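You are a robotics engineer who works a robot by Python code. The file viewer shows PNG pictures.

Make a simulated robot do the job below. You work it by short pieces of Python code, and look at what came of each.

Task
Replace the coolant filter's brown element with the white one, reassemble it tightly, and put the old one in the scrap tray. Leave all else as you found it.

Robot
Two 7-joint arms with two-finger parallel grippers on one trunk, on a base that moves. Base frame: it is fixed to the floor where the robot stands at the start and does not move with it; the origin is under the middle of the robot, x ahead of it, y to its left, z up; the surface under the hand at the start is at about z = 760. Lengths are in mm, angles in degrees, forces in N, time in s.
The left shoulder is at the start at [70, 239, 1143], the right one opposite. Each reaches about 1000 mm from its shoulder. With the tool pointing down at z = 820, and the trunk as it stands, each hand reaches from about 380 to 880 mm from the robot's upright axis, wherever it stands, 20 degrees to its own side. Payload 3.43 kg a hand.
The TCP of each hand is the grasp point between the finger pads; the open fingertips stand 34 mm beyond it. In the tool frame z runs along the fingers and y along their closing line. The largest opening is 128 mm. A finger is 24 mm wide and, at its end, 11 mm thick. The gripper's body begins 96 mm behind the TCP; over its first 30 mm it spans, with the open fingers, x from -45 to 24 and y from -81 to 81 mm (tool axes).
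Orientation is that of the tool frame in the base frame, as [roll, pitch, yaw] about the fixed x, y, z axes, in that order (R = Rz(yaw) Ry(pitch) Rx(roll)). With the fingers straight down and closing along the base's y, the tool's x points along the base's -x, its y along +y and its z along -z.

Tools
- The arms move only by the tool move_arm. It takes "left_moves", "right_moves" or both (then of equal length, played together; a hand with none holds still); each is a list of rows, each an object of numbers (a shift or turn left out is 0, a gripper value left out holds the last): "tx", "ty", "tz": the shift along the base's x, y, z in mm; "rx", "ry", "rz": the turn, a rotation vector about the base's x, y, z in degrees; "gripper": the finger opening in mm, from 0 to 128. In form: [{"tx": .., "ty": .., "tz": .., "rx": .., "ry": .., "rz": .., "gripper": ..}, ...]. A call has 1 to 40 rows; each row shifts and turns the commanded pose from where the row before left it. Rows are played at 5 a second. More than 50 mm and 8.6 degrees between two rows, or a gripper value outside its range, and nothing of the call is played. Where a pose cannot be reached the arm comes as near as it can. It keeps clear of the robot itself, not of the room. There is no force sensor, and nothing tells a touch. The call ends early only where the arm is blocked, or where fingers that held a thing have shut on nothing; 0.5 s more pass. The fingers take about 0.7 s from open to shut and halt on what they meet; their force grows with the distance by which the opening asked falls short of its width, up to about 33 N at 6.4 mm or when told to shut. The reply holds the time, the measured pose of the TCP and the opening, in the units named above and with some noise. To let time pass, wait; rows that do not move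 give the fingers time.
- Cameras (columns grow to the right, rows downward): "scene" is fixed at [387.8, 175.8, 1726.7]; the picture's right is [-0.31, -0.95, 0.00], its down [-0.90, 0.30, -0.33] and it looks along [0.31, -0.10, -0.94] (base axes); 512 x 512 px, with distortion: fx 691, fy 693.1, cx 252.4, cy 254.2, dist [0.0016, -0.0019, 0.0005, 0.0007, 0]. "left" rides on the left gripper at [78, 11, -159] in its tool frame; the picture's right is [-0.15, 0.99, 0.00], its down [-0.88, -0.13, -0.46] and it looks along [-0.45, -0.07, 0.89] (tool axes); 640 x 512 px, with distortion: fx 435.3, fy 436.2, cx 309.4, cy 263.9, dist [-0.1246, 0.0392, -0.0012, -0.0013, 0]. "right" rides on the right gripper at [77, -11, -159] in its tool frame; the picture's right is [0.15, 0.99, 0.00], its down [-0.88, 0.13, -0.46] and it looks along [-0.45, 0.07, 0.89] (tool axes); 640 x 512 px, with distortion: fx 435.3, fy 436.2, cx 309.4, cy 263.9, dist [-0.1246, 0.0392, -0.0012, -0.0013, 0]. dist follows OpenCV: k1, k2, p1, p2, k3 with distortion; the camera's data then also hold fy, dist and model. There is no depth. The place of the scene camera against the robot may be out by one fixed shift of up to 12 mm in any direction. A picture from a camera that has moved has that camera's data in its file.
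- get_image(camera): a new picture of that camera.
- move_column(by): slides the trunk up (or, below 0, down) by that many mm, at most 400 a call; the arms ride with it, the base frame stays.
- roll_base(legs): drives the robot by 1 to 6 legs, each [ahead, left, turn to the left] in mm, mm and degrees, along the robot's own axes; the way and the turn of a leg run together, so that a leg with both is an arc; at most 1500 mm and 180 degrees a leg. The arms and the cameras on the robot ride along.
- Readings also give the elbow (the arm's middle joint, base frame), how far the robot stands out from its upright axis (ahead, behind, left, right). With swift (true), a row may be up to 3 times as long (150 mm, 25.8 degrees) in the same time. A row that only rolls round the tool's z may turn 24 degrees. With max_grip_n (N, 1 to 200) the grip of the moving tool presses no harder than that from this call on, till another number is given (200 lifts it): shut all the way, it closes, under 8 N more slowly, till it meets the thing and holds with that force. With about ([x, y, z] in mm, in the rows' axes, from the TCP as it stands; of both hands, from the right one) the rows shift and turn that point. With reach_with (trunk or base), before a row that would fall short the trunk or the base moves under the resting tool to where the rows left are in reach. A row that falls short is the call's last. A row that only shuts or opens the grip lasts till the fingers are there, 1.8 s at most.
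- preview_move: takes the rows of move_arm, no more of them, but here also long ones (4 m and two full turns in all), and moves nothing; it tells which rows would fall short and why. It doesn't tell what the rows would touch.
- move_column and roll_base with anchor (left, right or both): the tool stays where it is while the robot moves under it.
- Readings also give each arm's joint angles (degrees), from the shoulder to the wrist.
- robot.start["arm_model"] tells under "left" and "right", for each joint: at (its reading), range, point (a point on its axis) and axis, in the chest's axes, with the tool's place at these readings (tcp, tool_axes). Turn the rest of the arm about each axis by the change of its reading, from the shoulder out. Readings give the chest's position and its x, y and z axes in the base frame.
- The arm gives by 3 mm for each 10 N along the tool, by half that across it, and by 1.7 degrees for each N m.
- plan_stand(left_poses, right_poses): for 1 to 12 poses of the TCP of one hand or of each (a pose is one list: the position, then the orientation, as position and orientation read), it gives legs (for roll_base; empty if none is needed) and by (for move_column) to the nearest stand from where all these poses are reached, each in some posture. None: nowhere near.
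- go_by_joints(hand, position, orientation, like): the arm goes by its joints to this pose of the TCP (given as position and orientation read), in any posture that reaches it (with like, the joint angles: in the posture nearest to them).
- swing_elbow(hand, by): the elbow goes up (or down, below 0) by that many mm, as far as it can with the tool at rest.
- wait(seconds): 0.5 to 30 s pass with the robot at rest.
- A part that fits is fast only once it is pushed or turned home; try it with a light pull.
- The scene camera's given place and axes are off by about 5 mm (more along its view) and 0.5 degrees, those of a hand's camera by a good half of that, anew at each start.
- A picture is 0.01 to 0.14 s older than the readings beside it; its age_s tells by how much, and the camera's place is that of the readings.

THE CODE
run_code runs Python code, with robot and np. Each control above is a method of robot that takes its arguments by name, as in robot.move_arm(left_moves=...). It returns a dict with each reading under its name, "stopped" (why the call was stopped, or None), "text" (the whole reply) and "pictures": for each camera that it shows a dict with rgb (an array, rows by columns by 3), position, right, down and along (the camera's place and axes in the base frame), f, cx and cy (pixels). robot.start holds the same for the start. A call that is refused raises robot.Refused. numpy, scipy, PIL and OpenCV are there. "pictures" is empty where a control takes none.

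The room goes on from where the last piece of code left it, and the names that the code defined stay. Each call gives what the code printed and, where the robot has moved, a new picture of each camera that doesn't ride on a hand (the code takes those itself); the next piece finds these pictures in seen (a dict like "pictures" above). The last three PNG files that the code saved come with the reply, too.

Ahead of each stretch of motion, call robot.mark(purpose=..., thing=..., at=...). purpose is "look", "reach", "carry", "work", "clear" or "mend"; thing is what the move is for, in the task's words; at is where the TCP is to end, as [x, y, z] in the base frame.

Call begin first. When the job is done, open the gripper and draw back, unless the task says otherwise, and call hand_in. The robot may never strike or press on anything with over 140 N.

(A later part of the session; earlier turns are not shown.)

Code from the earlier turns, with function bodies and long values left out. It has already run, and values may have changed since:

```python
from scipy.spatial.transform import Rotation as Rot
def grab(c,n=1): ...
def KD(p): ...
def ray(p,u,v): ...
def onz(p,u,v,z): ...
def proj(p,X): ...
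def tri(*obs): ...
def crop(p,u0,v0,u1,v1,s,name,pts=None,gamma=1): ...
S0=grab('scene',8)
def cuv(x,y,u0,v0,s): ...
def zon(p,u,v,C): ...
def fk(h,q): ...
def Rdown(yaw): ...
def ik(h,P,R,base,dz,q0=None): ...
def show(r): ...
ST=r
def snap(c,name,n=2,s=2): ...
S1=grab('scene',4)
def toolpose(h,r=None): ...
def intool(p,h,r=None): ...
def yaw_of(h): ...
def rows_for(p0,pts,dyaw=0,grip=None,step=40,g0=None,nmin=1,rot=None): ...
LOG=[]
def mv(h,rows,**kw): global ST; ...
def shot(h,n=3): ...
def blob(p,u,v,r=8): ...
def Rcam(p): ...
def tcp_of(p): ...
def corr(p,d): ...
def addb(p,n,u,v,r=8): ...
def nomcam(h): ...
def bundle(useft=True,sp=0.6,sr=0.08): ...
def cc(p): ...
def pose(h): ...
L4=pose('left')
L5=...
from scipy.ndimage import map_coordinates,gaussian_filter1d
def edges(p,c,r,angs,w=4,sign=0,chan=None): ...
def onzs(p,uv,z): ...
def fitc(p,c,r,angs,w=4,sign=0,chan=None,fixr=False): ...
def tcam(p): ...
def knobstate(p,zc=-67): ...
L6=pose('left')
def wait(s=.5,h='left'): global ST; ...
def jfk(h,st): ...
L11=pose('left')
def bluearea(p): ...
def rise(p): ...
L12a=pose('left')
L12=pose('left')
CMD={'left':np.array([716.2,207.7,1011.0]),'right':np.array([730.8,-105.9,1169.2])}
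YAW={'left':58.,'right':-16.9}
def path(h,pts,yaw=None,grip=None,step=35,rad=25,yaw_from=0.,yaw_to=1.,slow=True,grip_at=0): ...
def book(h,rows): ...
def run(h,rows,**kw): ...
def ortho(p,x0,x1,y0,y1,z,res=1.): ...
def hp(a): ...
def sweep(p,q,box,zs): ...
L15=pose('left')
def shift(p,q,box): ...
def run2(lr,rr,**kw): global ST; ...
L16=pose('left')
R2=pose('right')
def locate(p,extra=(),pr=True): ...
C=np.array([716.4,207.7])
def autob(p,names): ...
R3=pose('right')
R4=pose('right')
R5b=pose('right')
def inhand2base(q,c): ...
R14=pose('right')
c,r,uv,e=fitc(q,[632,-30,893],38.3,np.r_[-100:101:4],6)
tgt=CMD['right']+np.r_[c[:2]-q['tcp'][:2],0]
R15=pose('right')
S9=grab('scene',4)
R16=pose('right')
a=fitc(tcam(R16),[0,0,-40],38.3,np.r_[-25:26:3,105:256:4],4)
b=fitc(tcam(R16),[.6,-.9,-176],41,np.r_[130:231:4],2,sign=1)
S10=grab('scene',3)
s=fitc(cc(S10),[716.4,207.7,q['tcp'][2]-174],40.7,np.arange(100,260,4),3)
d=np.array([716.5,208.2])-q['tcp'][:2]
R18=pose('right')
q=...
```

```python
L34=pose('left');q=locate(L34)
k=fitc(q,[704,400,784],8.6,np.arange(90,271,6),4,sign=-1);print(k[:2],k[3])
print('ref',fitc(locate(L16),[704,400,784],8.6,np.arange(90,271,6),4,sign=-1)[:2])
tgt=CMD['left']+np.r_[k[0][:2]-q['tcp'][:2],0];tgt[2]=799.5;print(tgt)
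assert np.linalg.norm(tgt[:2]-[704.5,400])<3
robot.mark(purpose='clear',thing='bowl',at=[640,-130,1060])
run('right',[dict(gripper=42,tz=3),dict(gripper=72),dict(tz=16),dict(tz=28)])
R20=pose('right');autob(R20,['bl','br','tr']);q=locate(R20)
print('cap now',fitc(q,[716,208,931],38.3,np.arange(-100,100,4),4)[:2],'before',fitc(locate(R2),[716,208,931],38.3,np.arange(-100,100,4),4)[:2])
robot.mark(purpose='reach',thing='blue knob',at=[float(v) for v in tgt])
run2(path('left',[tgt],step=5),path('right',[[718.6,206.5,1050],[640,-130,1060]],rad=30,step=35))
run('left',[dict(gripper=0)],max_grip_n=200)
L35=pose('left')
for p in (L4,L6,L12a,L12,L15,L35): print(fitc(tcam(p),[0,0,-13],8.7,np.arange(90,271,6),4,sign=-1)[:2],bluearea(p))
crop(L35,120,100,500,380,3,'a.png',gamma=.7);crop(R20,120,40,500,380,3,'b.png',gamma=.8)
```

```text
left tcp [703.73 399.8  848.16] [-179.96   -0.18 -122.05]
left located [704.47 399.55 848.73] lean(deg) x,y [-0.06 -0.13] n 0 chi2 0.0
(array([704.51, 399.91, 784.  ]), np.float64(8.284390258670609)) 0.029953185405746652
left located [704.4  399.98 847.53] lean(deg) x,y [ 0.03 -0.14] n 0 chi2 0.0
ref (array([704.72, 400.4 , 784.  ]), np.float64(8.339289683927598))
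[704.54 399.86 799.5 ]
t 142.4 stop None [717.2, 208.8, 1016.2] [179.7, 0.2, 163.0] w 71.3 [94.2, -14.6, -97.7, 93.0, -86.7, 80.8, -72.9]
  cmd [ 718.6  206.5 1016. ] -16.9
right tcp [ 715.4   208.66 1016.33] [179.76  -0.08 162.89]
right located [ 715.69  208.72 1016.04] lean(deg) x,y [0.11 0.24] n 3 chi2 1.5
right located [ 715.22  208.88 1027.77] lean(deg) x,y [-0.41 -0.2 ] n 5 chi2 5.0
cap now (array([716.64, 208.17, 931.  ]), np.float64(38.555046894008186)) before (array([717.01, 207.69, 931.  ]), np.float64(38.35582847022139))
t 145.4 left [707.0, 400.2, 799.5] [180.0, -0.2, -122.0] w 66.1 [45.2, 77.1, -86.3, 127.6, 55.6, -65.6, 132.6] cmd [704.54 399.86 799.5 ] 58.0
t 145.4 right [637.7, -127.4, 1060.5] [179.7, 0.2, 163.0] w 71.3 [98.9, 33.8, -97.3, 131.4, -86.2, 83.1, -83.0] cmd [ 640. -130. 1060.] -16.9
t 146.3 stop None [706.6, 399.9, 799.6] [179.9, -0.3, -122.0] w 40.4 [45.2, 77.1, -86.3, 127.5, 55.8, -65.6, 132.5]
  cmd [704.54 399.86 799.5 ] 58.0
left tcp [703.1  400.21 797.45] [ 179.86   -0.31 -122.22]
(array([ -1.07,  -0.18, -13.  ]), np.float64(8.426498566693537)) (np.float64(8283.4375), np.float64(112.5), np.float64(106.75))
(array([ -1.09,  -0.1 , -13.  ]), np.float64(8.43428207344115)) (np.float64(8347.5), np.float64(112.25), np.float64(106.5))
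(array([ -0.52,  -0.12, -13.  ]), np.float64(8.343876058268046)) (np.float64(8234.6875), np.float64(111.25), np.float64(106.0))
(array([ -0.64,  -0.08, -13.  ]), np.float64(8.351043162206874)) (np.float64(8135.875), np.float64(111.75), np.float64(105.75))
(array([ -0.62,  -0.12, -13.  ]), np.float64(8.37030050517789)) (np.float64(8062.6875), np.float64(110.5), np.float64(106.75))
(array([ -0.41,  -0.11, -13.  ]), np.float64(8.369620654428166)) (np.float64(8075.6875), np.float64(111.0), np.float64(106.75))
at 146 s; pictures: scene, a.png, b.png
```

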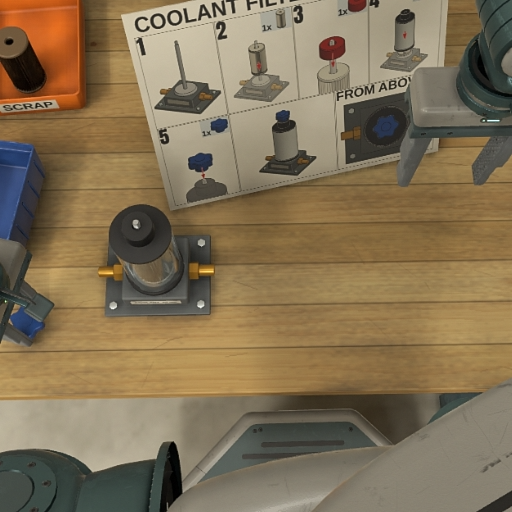

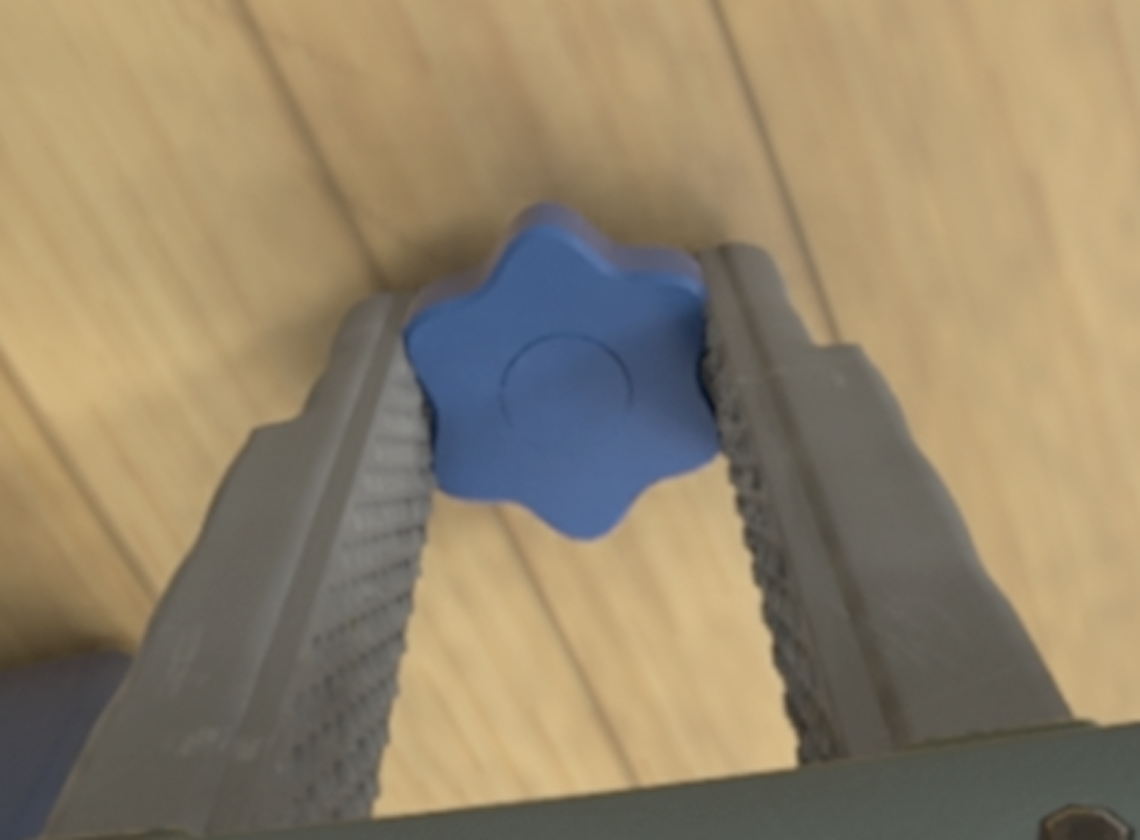

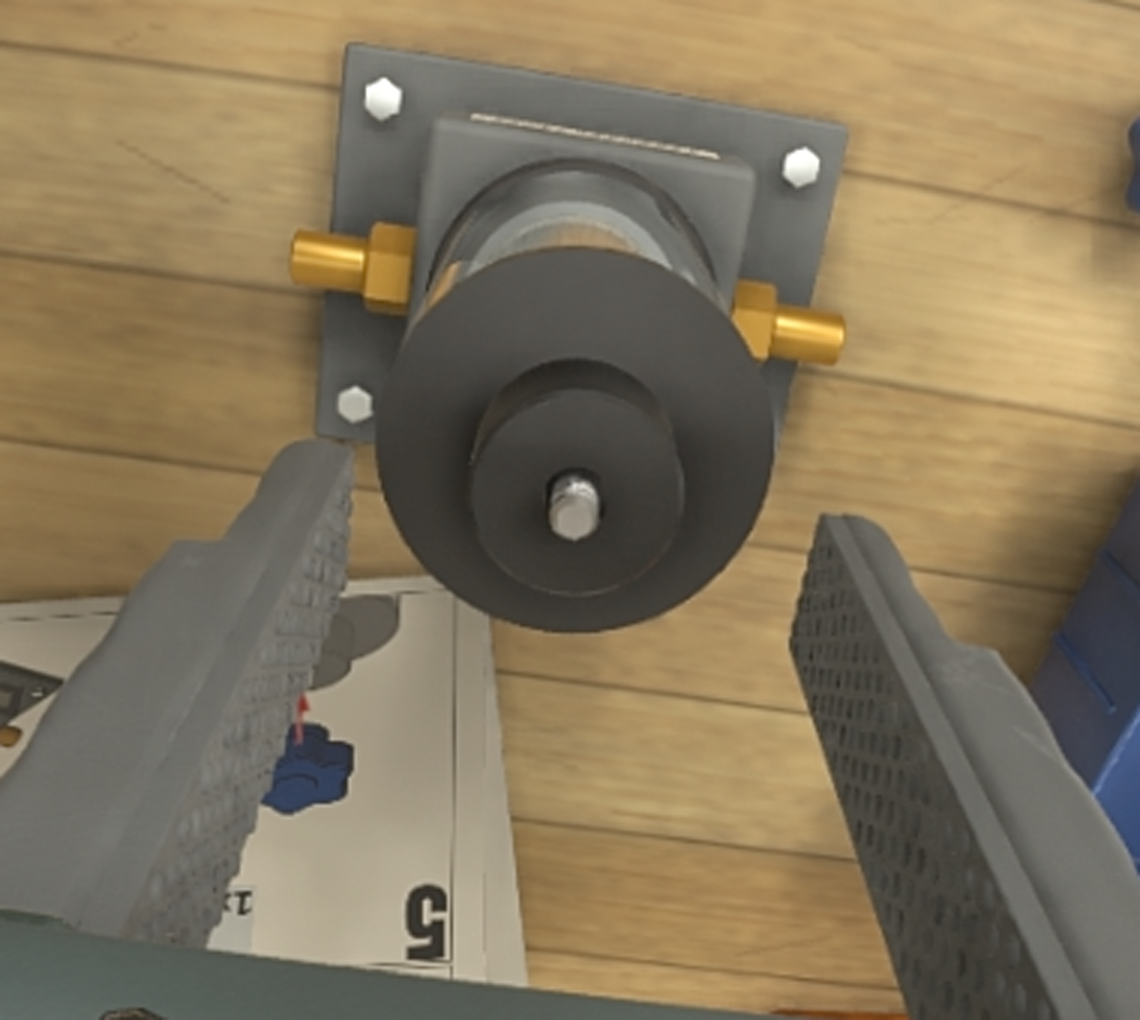

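```python
robot.mark(purpose='carry',thing='blue knob onto the rod',at=[716,208,1005])
run('left',path('left',[[704.5,399.9,900],[735,340,1045],[716.0,207.4,1045],[716.0,207.4,1020]],step=33,rad=50)+[dict(tz=0)])
L36=pose('left')
for p in (L6,L11,L12,L36):
    q=locate(p);a=fitc(tcam(p),[0,0,931-q['tcp'][2]],38.3,np.arange(110,251,3),5)
    s=38.25/a[1];cam=tcam(p)['position'];print('   cap in hand',a[:2],cam+(a[0]-cam)*s)
crop(L36,120,60,500,380,3,'a.png',gamma=.7,pts=a[2])
```

```text
t 150.4 stop None [716.6, 207.9, 1019.3] [179.8, -0.3, -122.0] w 40.4 [72.9, 52.2, -73.5, 138.9, 85.2, -99.5, 159.6]
  cmd [ 716.   207.4 1020. ] 58.0
left tcp [ 715.41  206.66 1017.99] [ 179.8    -0.28 -122.12]
left located [ 717.05  209.04 1000.35] lean(deg) x,y [0.25 0.01] n 0 chi2 0.0
   cap in hand (array([ -0.93,  -0.07, -69.35]), np.float64(38.200148281788216)) [ -0.84  -0.09 -69.63]
left located [ 716.24  208.78 1004.71] lean(deg) x,y [-0.09 -0.04] n 0 chi2 0.0
   cap in hand (array([ -0.72,  -0.17, -73.71]), np.float64(37.918712986023145)) [ -0.11  -0.26 -75.69]
left located [ 715.14  208.67 1010.54] lean(deg) x,y [ 0.07 -0.06] n 0 chi2 0.0
   cap in hand (array([  0.25,  -0.94, -79.54]), np.float64(38.08778227974622)) [  0.55  -0.99 -80.53]
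left located [ 716.01  207.28 1018.64] lean(deg) x,y [-0.32 -0.14] n 0 chi2 0.0
   cap in hand (array([  1.2 ,   0.06, -87.64]), np.float64(37.977266149564834)) [  1.71  -0.01 -89.37]
at 150 s; pictures: scene, a.png
```

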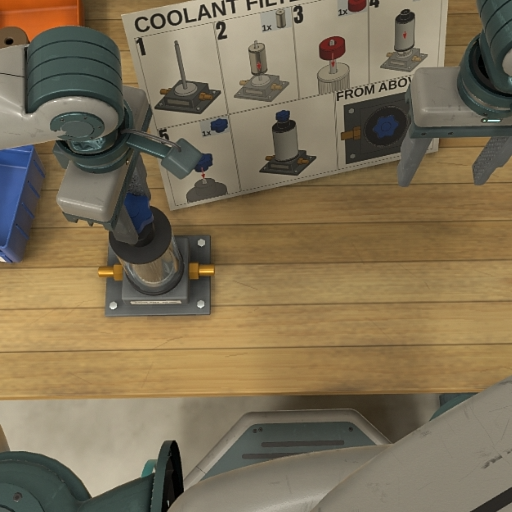

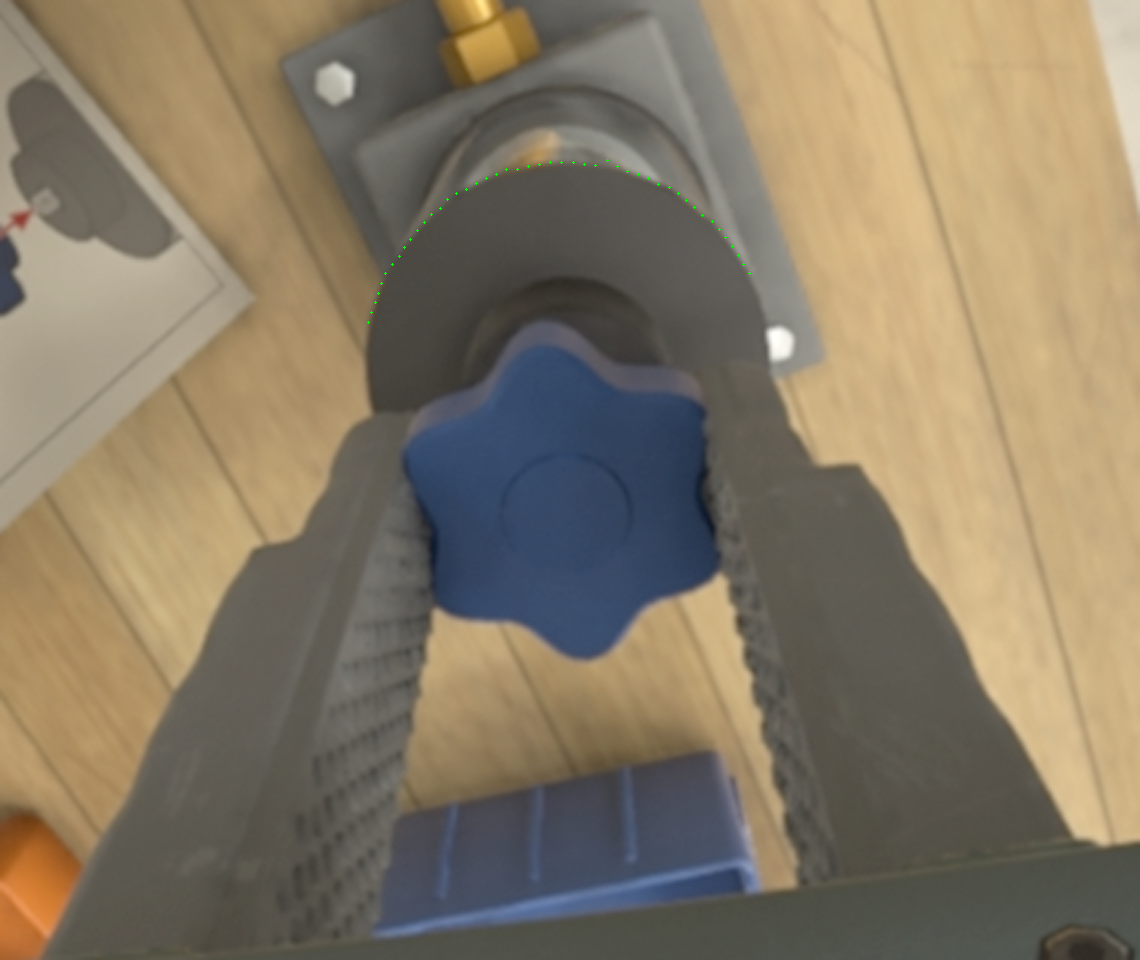

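```python
run('left',[dict(tx=.5,ty=.2,tz=-4,rx=.12,ry=-.28),dict(tz=-4),dict(tz=-4),dict(tz=-3),dict(tz=-2),dict(tz=0)])
def kst(p):
    q=locate(p);a=fitc(tcam(p),[0,0,931-q['tcp'][2]],38.2,np.arange(110,251,3),5)
    cam=tcam(p)['position'];cp=cam+(a[0]-cam)*38.25/a[1]
    k=fitc(tcam(p),[0,0,-13],8.7,np.arange(90,271,6),4,sign=-1);dk=165*(np.sqrt(8347.5/bluearea(p)[0])-1)
    print('  cap in hand',cp,'knob',k[0][:2],round(k[1],2),'dk',round(dk,2),'rise',round(-cp[2]-67-dk,2),'yaw',round(Rot.from_matrix(q['R']).as_euler('xyz',degrees=True)[2]%360-180,2))
L37=pose('left')
for p in (L4,L12a,L12,L37): kst(p)
crop(L37,120,60,500,380,3,'a.png',gamma=.7)
```

```text
t 151.7 stop None [716.0, 208.9, 1004.7] [-179.9, 0.2, -122.0] w 40.5 [71.2, 52.3, -74.6, 138.9, 82.3, -98.9, 159.3]
  cmd [ 716.5  207.6 1003. ] 58.0
left tcp [ 716.25  207.97 1002.31] [-179.89    0.14 -122.12]
left located [715.38 208.37 998.63] lean(deg) x,y [0.12 0.2 ] n 2 chi2 0.8
  cap in hand [ -0.85   0.02 -67.04] knob [-1.07 -0.18] 8.43 dk 0.64 rise -0.59 yaw 133.2
left located [ 716.54  208.32 1003.21] lean(deg) x,y [0.01 0.11] n 0 chi2 0.0
  cap in hand [ -0.02  -0.05 -72.42] knob [-0.52 -0.12] 8.34 dk 1.13 rise 4.29 yaw 117.93
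left located [ 715.14  208.67 1010.54] lean(deg) x,y [ 0.07 -0.06] n 0 chi2 0.0
  cap in hand [  0.53  -0.98 -80.45] knob [-0.64 -0.08] 8.35 dk 2.13 rise 11.32 yaw 57.64
left located [ 716.12  208.44 1003.5 ] lean(deg) x,y [0.18 0.09] n 0 chi2 0.0
  cap in hand [  0.15   0.35 -74.82] knob [-0.42 -0.11] 8.37 dk 1.15 rise 6.67 yaw 57.94
at 152 s; pictures: scene, a.png
```

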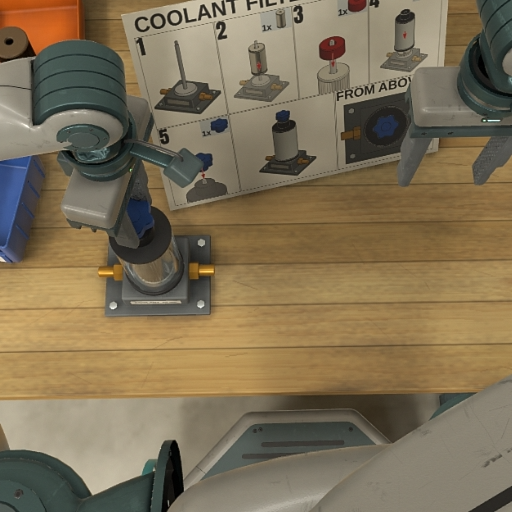

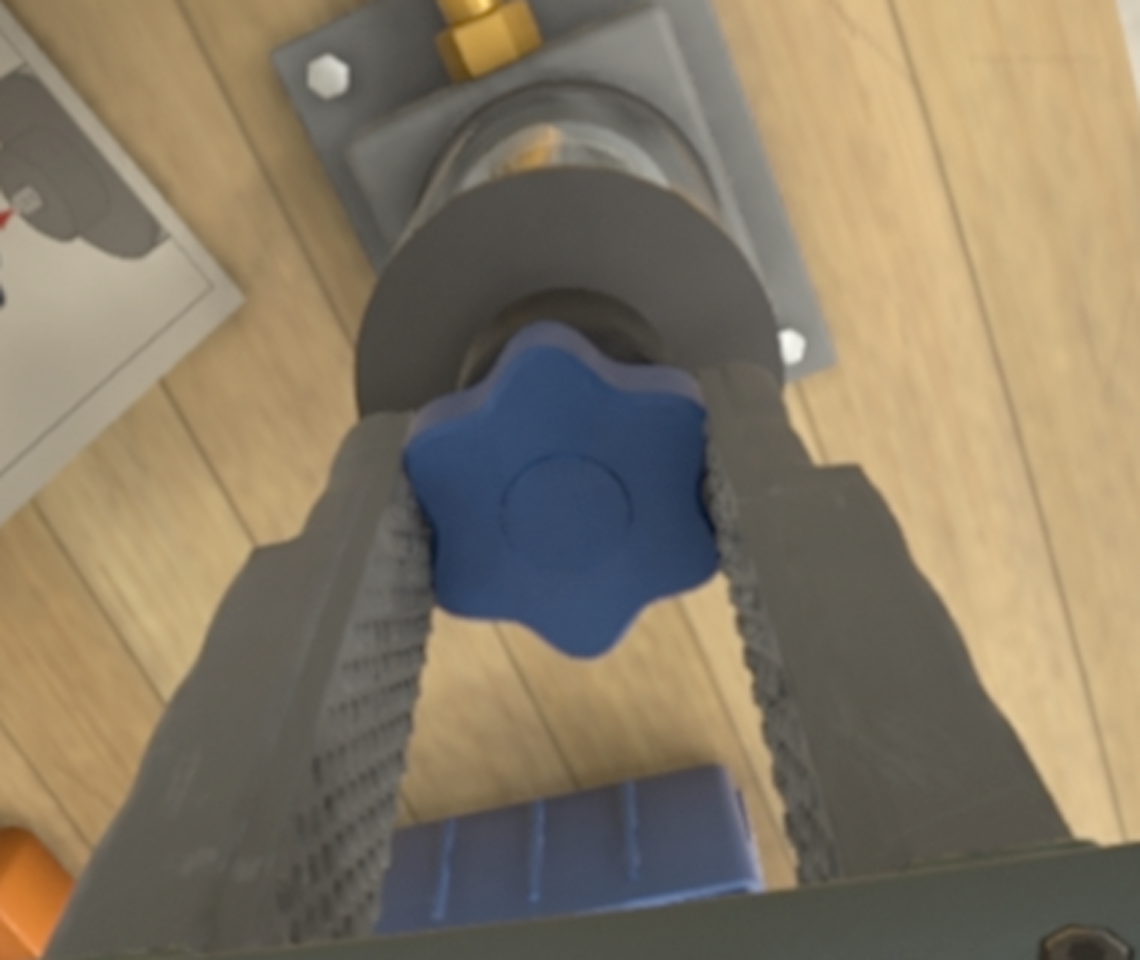

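```python
robot.mark(purpose='work',thing='screw the blue knob tight',at=[716,208,999])
run('left',[dict(tz=-2,rz=-6),dict(rz=-14,tz=-.1)]+[dict(rz=-20,tz=-.1)]*14)
L38=pose('left');kst(L38)
run('left',[dict(tz=3.5),dict(tz=3.5),dict(tz=0)])
L39=pose('left');kst(L39)
crop(L39,120,60,500,380,3,'a.png',gamma=.7)
```

```text
t 155.6 stop None [717.1, 208.8, 1002.6] [-179.8, 0.2, -61.7] w 40.2 [80.6, 53.2, -86.4, 138.6, 83.2, -91.8, -139.8]
  cmd [716.5 207.6 999.5] -242.0
left tcp [ 716.48  207.01 1001.77] [-179.75    0.16  -61.9 ]
left located [ 716.79  207.91 1002.19] lean(deg) x,y [0.12 0.27] n 0 chi2 0.0
  cap in hand [  0.36   0.03 -71.45] knob [-0.35 -0.15] 8.39 dk 0.8 rise 3.65 yaw 118.2
t 156.3 stop None [717.1, 208.8, 1002.7] [-179.9, 0.3, -61.9] w 40.2 [80.8, 53.1, -86.4, 138.8, 83.3, -91.9, -139.6]
  cmd [ 716.5  207.6 1006.5] -242.0
left tcp [ 716.52  207.02 1001.73] [-179.8     0.21  -62.  ]
left located [ 716.81  207.91 1002.22] lean(deg) x,y [0.01 0.3 ] n 0 chi2 0.0
  cap in hand [  0.33   0.03 -71.62] knob [-0.39 -0.15] 8.35 dk 0.73 rise 3.89 yaw 118.05
at 156 s; pictures: scene, a.png
```

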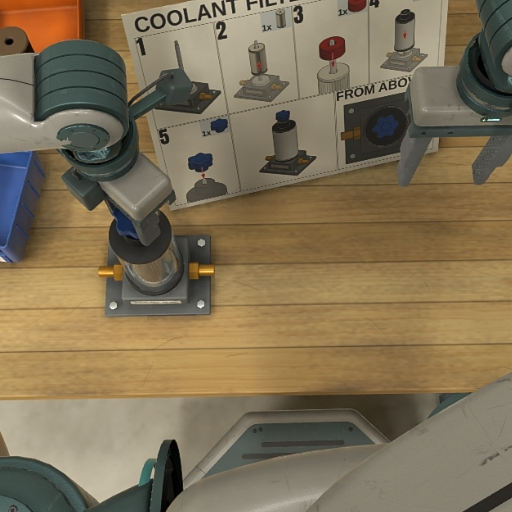

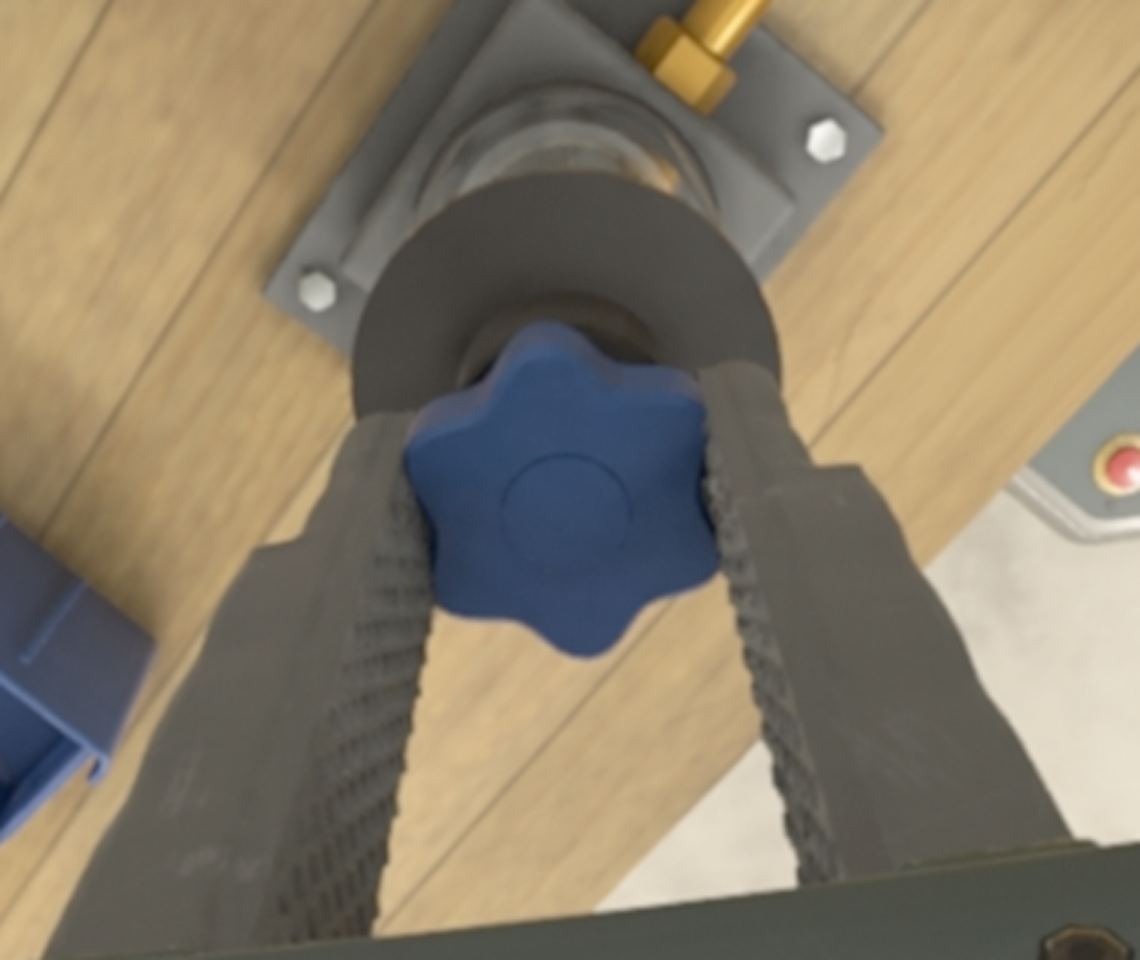

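```python
def regrip(z): return [dict(tz=float(z-CMD['left'][2]),gripper=62),dict(gripper=62)]+[dict(rz=300/13)]*13+[dict(tz=0),dict(gripper=0)]
run('left',regrip(1002.3)+[dict(rz=-20,tz=-.11)]*15)
L40=pose('left');kst(L40)
assert ST['left_gripper_width']<41
run('left',regrip(1001)+[dict(rz=-20,tz=-.11)]*15)
L41=pose('left');kst(L41)
crop(L41,120,60,500,380,3,'a.png',gamma=.7)
```

```text
t 163.9 stop None [717.1, 208.9, 1001.4] [-179.9, 0.2, -62.0] w 40.3 [80.7, 53.2, -86.9, 138.6, 82.9, -91.4, -139.9]
  cmd [ 716.5   207.6  1000.65] -242.0
left tcp [ 716.2   206.58 1000.  ] [-179.92    0.21  -62.07]
left located [ 716.65  207.74 1000.7 ] lean(deg) x,y [-0.02  0.22] n 0 chi2 0.0
  cap in hand [  0.84  -0.04 -70.3 ] knob [ 0.38 -0.2 ] 8.45 dk 0.48 rise 2.82 yaw 117.97
t 171.8 stop None [716.4, 208.5, 998.9] [-179.9, 0.2, -62.0] w 40.1 [80.4, 53.3, -86.8, 138.7, 82.6, -91.5, -139.9]
  cmd [716.5  207.6  999.35] -242.0
left tcp [715.52 208.45 999.8 ] [-179.89    0.13  -62.1 ]
left located [715.96 208.48 999.35] lean(deg) x,y [0.02 0.2 ] n 0 chi2 0.0
  cap in hand [  0.31   0.06 -68.33] knob [-0.04 -0.21] 8.48 dk -0.17 rise 1.49 yaw 117.95
at 172 s; pictures: scene, a.png
```

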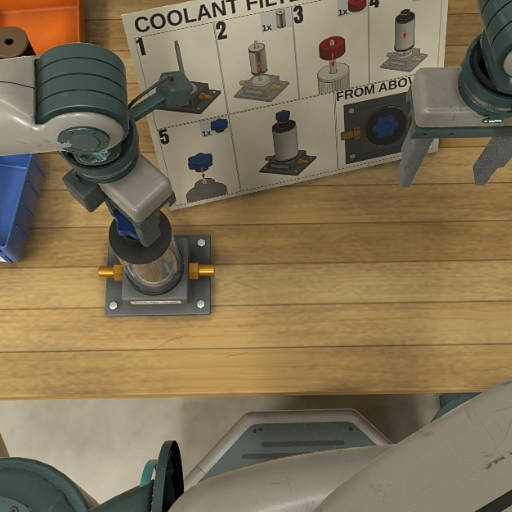

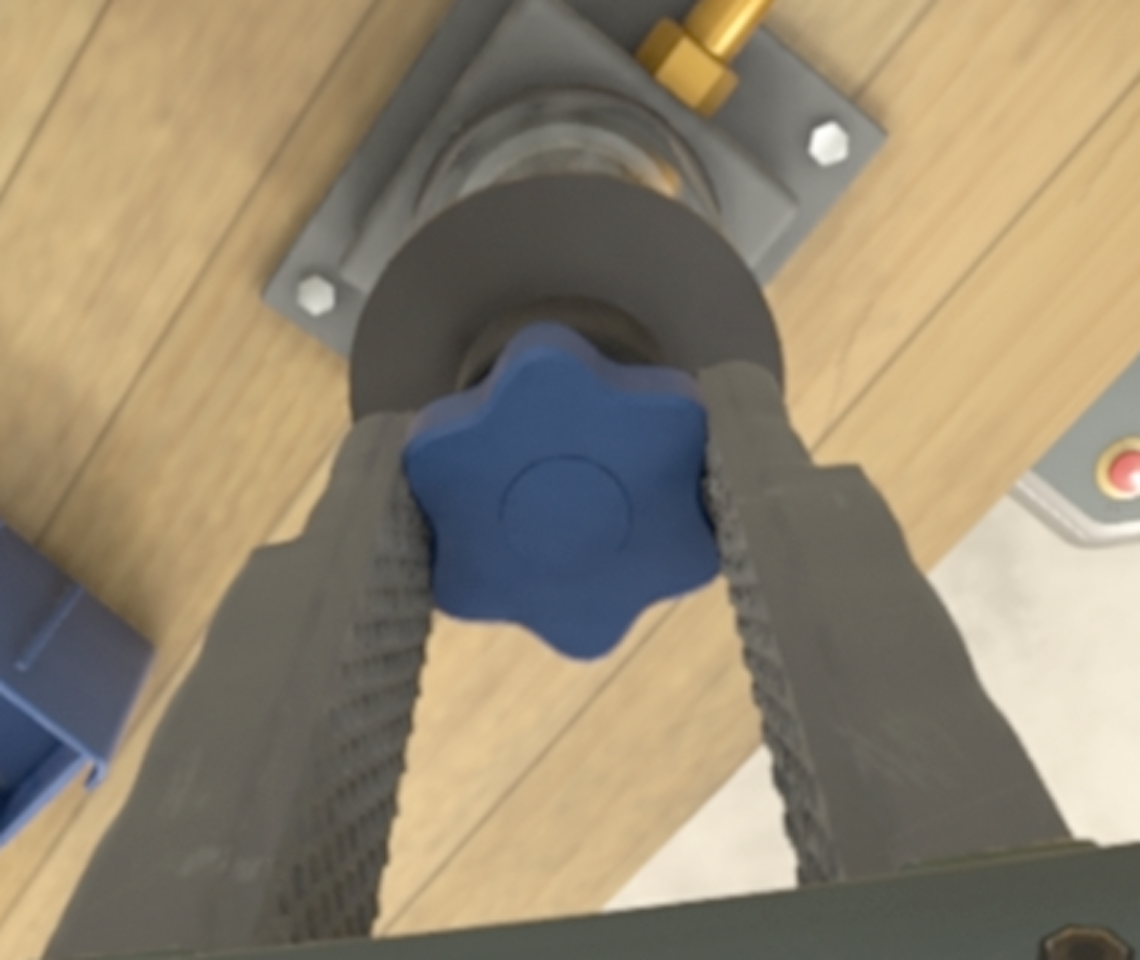

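```python
def kang(p):
    # the knob's turn in the hand, from the far lobe's tip and flanks
    q=tcam(p);k=fitc(q,[0,0,-13],8.7,np.arange(90,271,6),4,sign=-1)[0]
    a=np.radians(np.arange(-42,42.1,1));rr=np.arange(14,28,.1)
    b=p['rgb'][:,:,2].astype(float)-p['rgb'][:,:,0];R_=[]
    for t in a:
        uv=proj(q,np.stack([k[0]+rr*np.cos(t),k[1]+rr*np.sin(t),0*rr-13],1));v=map_coordinates(b,[uv[:,1],uv[:,0]],order=1)
        R_.append(14+.1*(v>5).sum())
    co=np.linalg.lstsq(np.stack([np.cos(6*a),np.sin(6*a),a*0+1],1),np.array(R_),rcond=None)[0]
    return round(np.degrees(np.arctan2(co[1],co[0]))/6,2)
print([kang(p) for p in (L4,L5,L6,L12a,L38,L40,L41)])
run('left',regrip(1000)+[dict(rz=-20,tz=-.1)]*13+[dict(rz=-14),dict(rz=-13),dict(rz=-13)])
L42=pose('left');kst(L42);print(kang(L42))
crop(L42,120,60,500,380,3,'a.png',gamma=.7)
```

```text
[np.float64(-0.15), np.float64(-0.26), np.float64(-0.44), np.float64(0.94), np.float64(0.28), np.float64(0.44), np.float64(0.47)]
t 179.9 stop None [716.3, 209.4, 999.1] [179.9, 0.2, -61.8] w 40.6 [80.0, 53.3, -86.5, 138.5, 82.7, -91.6, -139.9]
  cmd [716.5 207.6 998.7] -242.0
left tcp [715.87 207.7  999.27] [179.81   0.15 -61.88]
left located [716.09 208.55 999.19] lean(deg) x,y [-0.21  0.09] n 0 chi2 0.0
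  cap in hand [  0.08  -0.13 -68.25] knob [-0.37 -0.15] 8.41 dk -0.18 rise 1.43 yaw 118.16
0.11
at 180 s; pictures: scene, a.png
```

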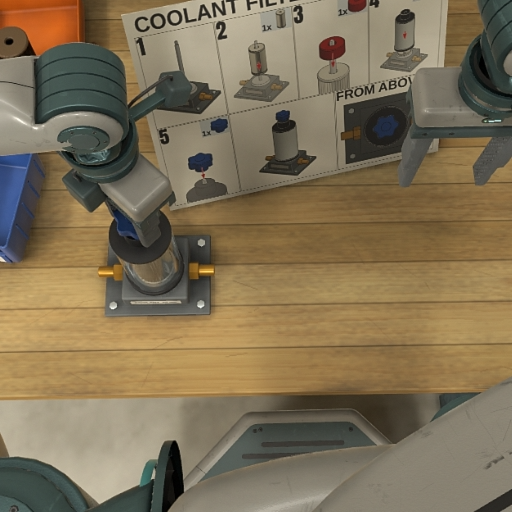

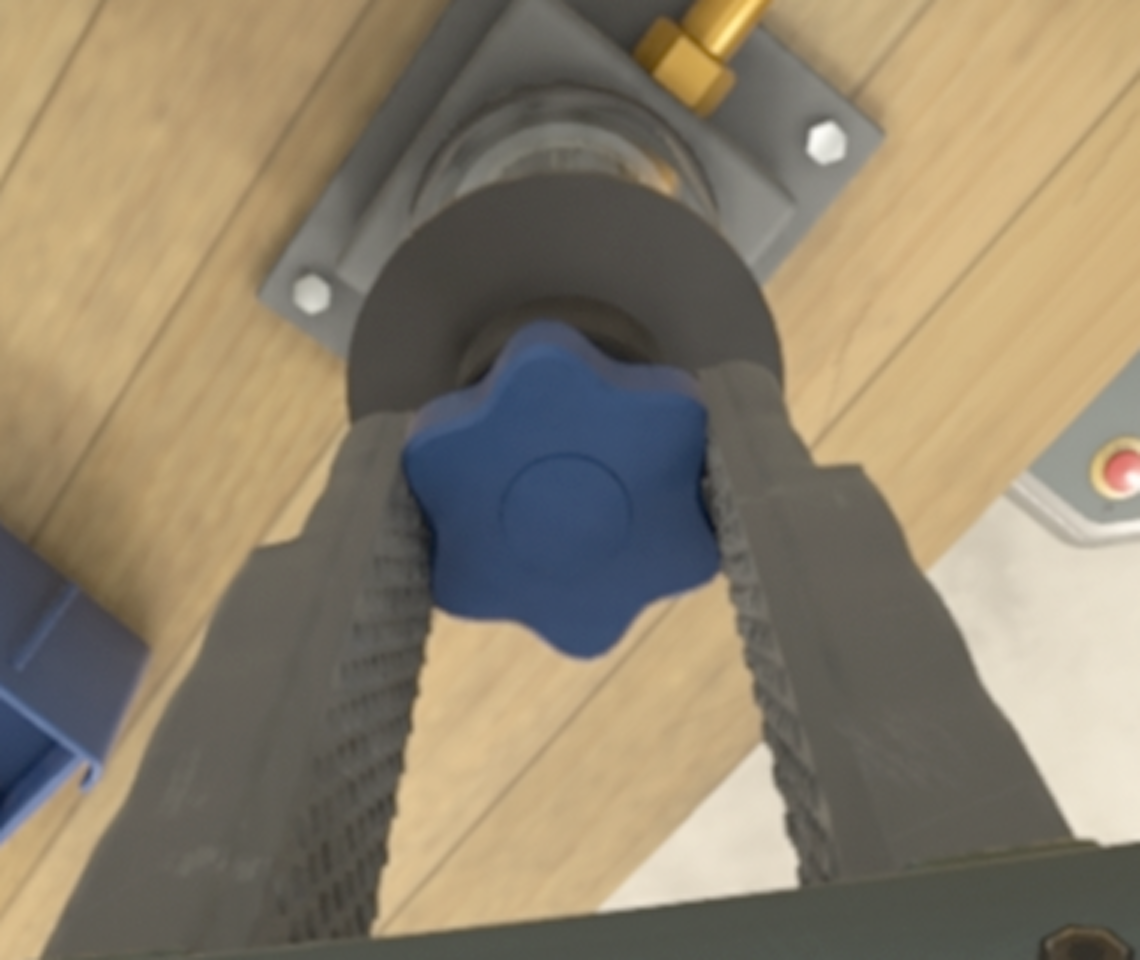

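```python
run('left',regrip(999.3))
def lag(): return ((ST['left_orientation'][2]-180-YAW['left'])+180)%360-180
def step(rows):
    global ST
    ST=r=robot.move_arm(left_moves=rows);book('left',rows);p=shot('left',1);ka=kang(p)
    print(r['time'],'yaw',round(YAW['left'],1),'lag',round(lag(),2),'w',r['left_gripper_width'],'kang',ka,r['left_position'],r['stopped'])
    return r['stopped'] or lag()>1.2 or r['left_gripper_width']>41.3 or abs(ka)>3
for i in range(12):
    if step([dict(rz=-12.5,tz=-.05)]*2): break
L43=pose('left');kst(L43)
crop(L43,120,60,500,380,3,'a.png',gamma=.7)
```

```text
t 184.6 stop None [716.6, 208.9, 999.6] [180.0, 0.1, -122.0] w 40.5 [70.7, 52.4, -75.1, 138.6, 81.5, -98.4, 159.1]
  cmd [716.5 207.6 999.3] 58.0
185.7 yaw 33.0 lag 0.2 w 40.5 kang 0.45 [716.3, 208.2, 999.4] None
186.7 yaw 8.0 lag 0.1 w 40.5 kang 0.64 [716.3, 208.2, 999.3] None
187.7 yaw -17.0 lag 0.2 w 40.5 kang 0.38 [716.3, 208.2, 999.2] None
188.7 yaw -42.0 lag 0.2 w 40.5 kang 0.98 [716.3, 208.1, 999.2] None
189.7 yaw -67.0 lag 0.2 w 40.5 kang 0.53 [716.3, 208.1, 999.1] None
190.7 yaw -92.0 lag 0.3 w 40.5 kang 0.53 [716.2, 208.1, 999.0] None
191.7 yaw -117.0 lag -0.2 w 40.5 kang 0.23 [716.2, 208.1, 998.9] None
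192.7 yaw -142.0 lag 0.1 w 40.5 kang 0.41 [717.0, 207.6, 998.1] None
193.7 yaw -167.0 lag 0.0 w 40.5 kang 0.39 [717.0, 207.6, 998.0] None
194.7 yaw -192.0 lag 0.4 w 40.5 kang 0.6 [717.0, 207.7, 997.9] None
195.7 yaw -217.0 lag 1.2 w 40.5 kang 0.76 [716.9, 207.8, 997.9] None
left tcp [716.45 207.61 997.94] [-179.92    0.16  -35.81]
left located [716.68 207.7  997.92] lean(deg) x,y [-0.05  0.15] n 0 chi2 0.0
  cap in hand [  0.66  -0.31 -67.62] knob [-0.16 -0.12] 8.33 dk 0.47 rise 0.15 yaw 144.2
at 196 s; pictures: scene, a.png
```

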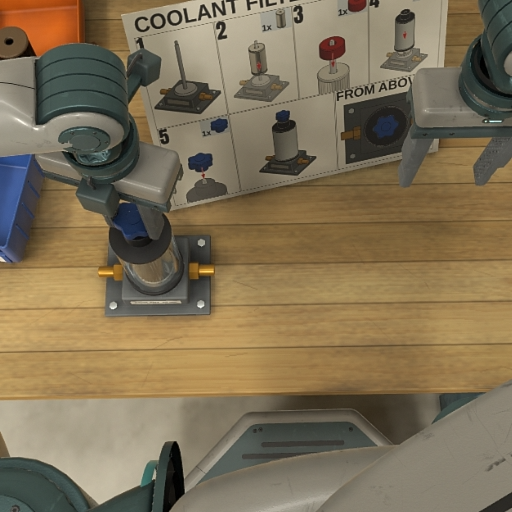

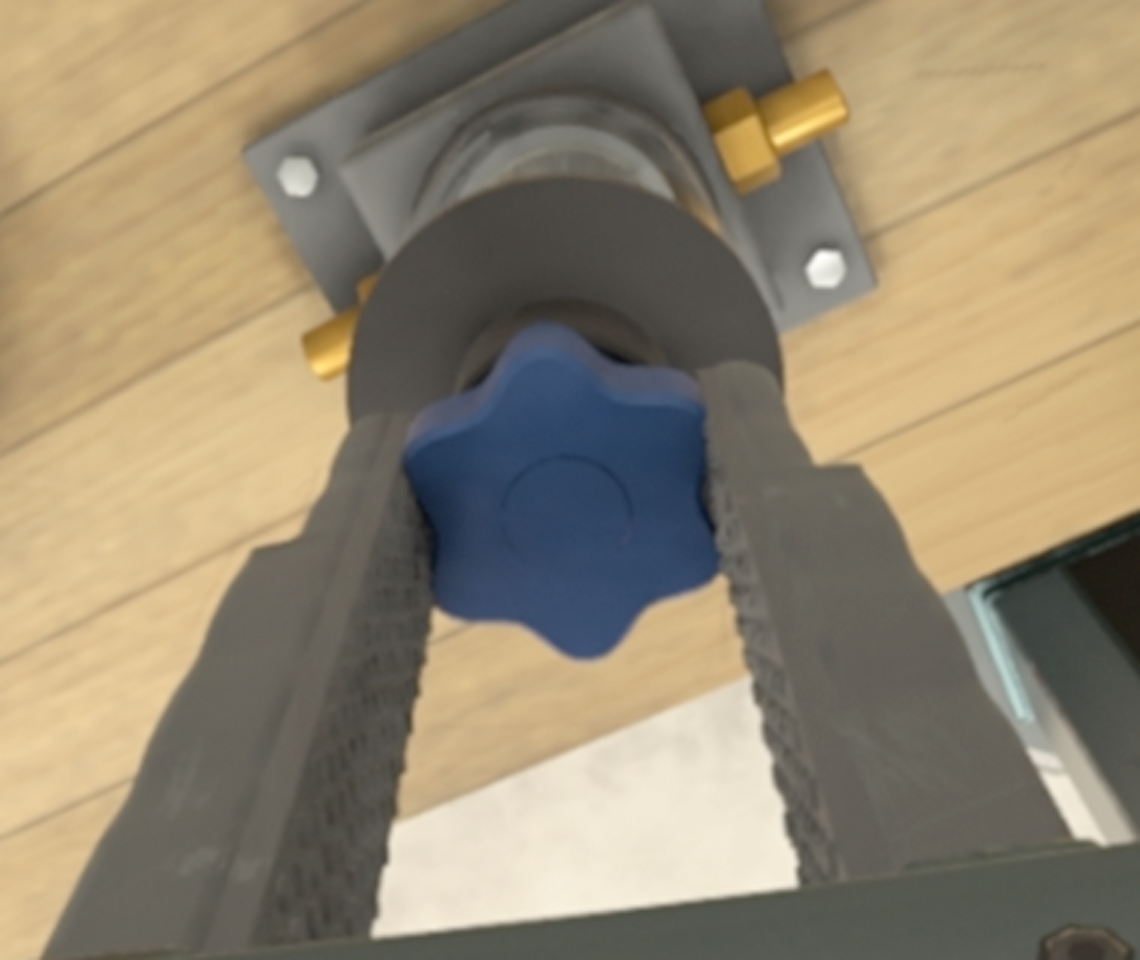

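```python
for d in (-9,-6):
    step([dict(rz=d/2),dict(rz=d/2),dict(tz=0)])
    if lag()>3.5 or ST['left_gripper_width']>42 or ST['stopped']: break
L44=pose('left');kst(L44);print(kang(L44),ST['left_joint angles'])
crop(L44,120,60,500,380,3,'a.png',gamma=.7)
```

```text
196.6 yaw -226.0 lag 1.8 w 40.4 kang 0.55 [716.9, 207.9, 997.8] None
197.6 yaw -232.0 lag 2.2 w 40.8 kang 1.2 [716.8, 208.0, 997.8] None
left tcp [716.06 207.79 997.72] [-179.9     0.07  -49.9 ]
left located [716.43 207.89 997.76] lean(deg) x,y [-0.02  0.1 ] n 0 chi2 0.0
  cap in hand [  0.39  -0.22 -67.42] knob [-0.25 -0.14] 8.42 dk 0.02 rise 0.4 yaw 130.15
1.2 [80.4, 53.4, -87.0, 138.5, 82.5, -91.2, -128.0]
at 198 s; pictures: scene, a.png
```

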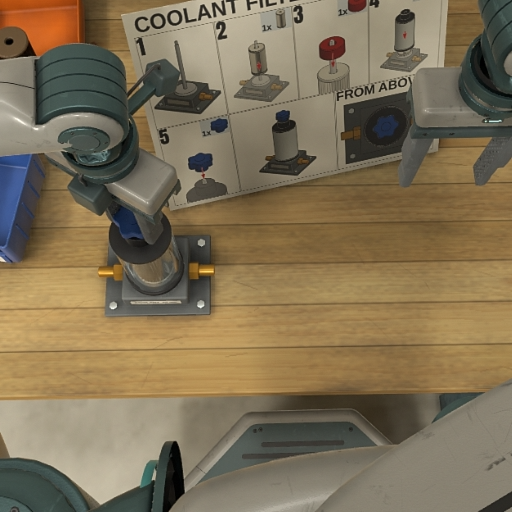

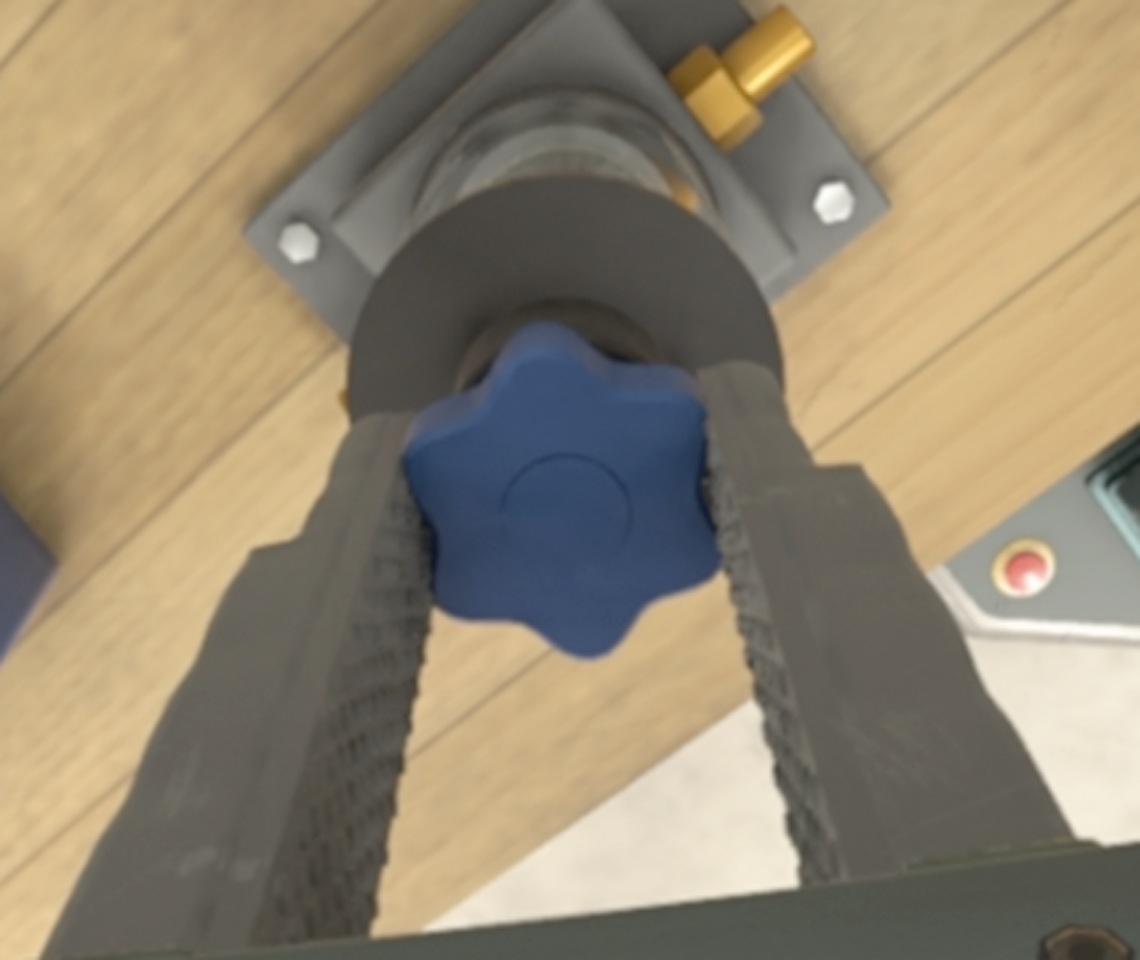

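```python
step([dict(rz=-2.5),dict(rz=-2.5),dict(tz=0)])
L45=pose('left');kst(L45);print(kang(L45))
```

```text
198.4 yaw -237.0 lag 2.6 w 41.3 kang 2.69 [716.5, 208.6, 998.5] None
left tcp [715.77 208.74 996.91] [-179.96    0.07  -54.54]
left located [716.14 208.67 997.7 ] lean(deg) x,y [-0.04  0.08] n 0 chi2 0.0
  cap in hand [  0.01  -0.16 -67.67] knob [-0.68 -0.16] 8.42 dk -0.15 rise 0.81 yaw 125.53
2.75
at 198 s; pictures: scene
```

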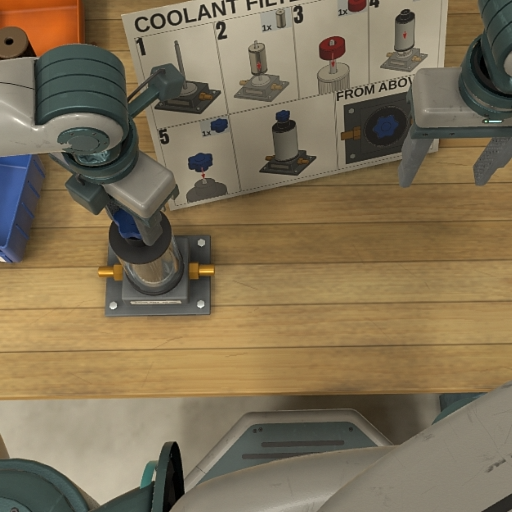

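```python
robot.mark(purpose='clear',thing='coolant filter',at=[735,450,1100])
run('left',[dict(gripper=100)]+path('left',[[716.5,207.6,1075],[735,450,1100]],yaw=-170,yaw_from=.25,rad=40,step=32))
SF=grab('scene',6);SF['h']='scene'
crop(dict(rgb=np.hstack([S1['rgb'][185:330,85:230],SF['rgb'][185:330,85:230]])),0,0,290,145,5,'a.png',gamma=.8)
crop(dict(rgb=np.hstack([S1['rgb'],SF['rgb']])),0,0,1024,512,1.5,'b.png')
for p in (S0,S1,SF):
    a=p['rgb'][195:245,105:162].astype(float);m=(a[:,:,2]-a[:,:,0])>35;ys,xs=np.nonzero(m);print(m.sum(),xs.mean(),ys.mean())
```

```text
t 202.0 stop None [734.5, 453.2, 1099.0] [179.9, 0.4, 9.9] w 100.3 [89.0, 91.6, -78.1, 133.2, 97.8, -97.9, -110.9]
  cmd [ 735.  450. 1100.] -170.0
1151 28.607298001737618 24.295395308427455
1049 28.509056244041943 23.603431839847474
1056 28.40625 23.71875
at 202 s; pictures: scene, a.png, b.png
```

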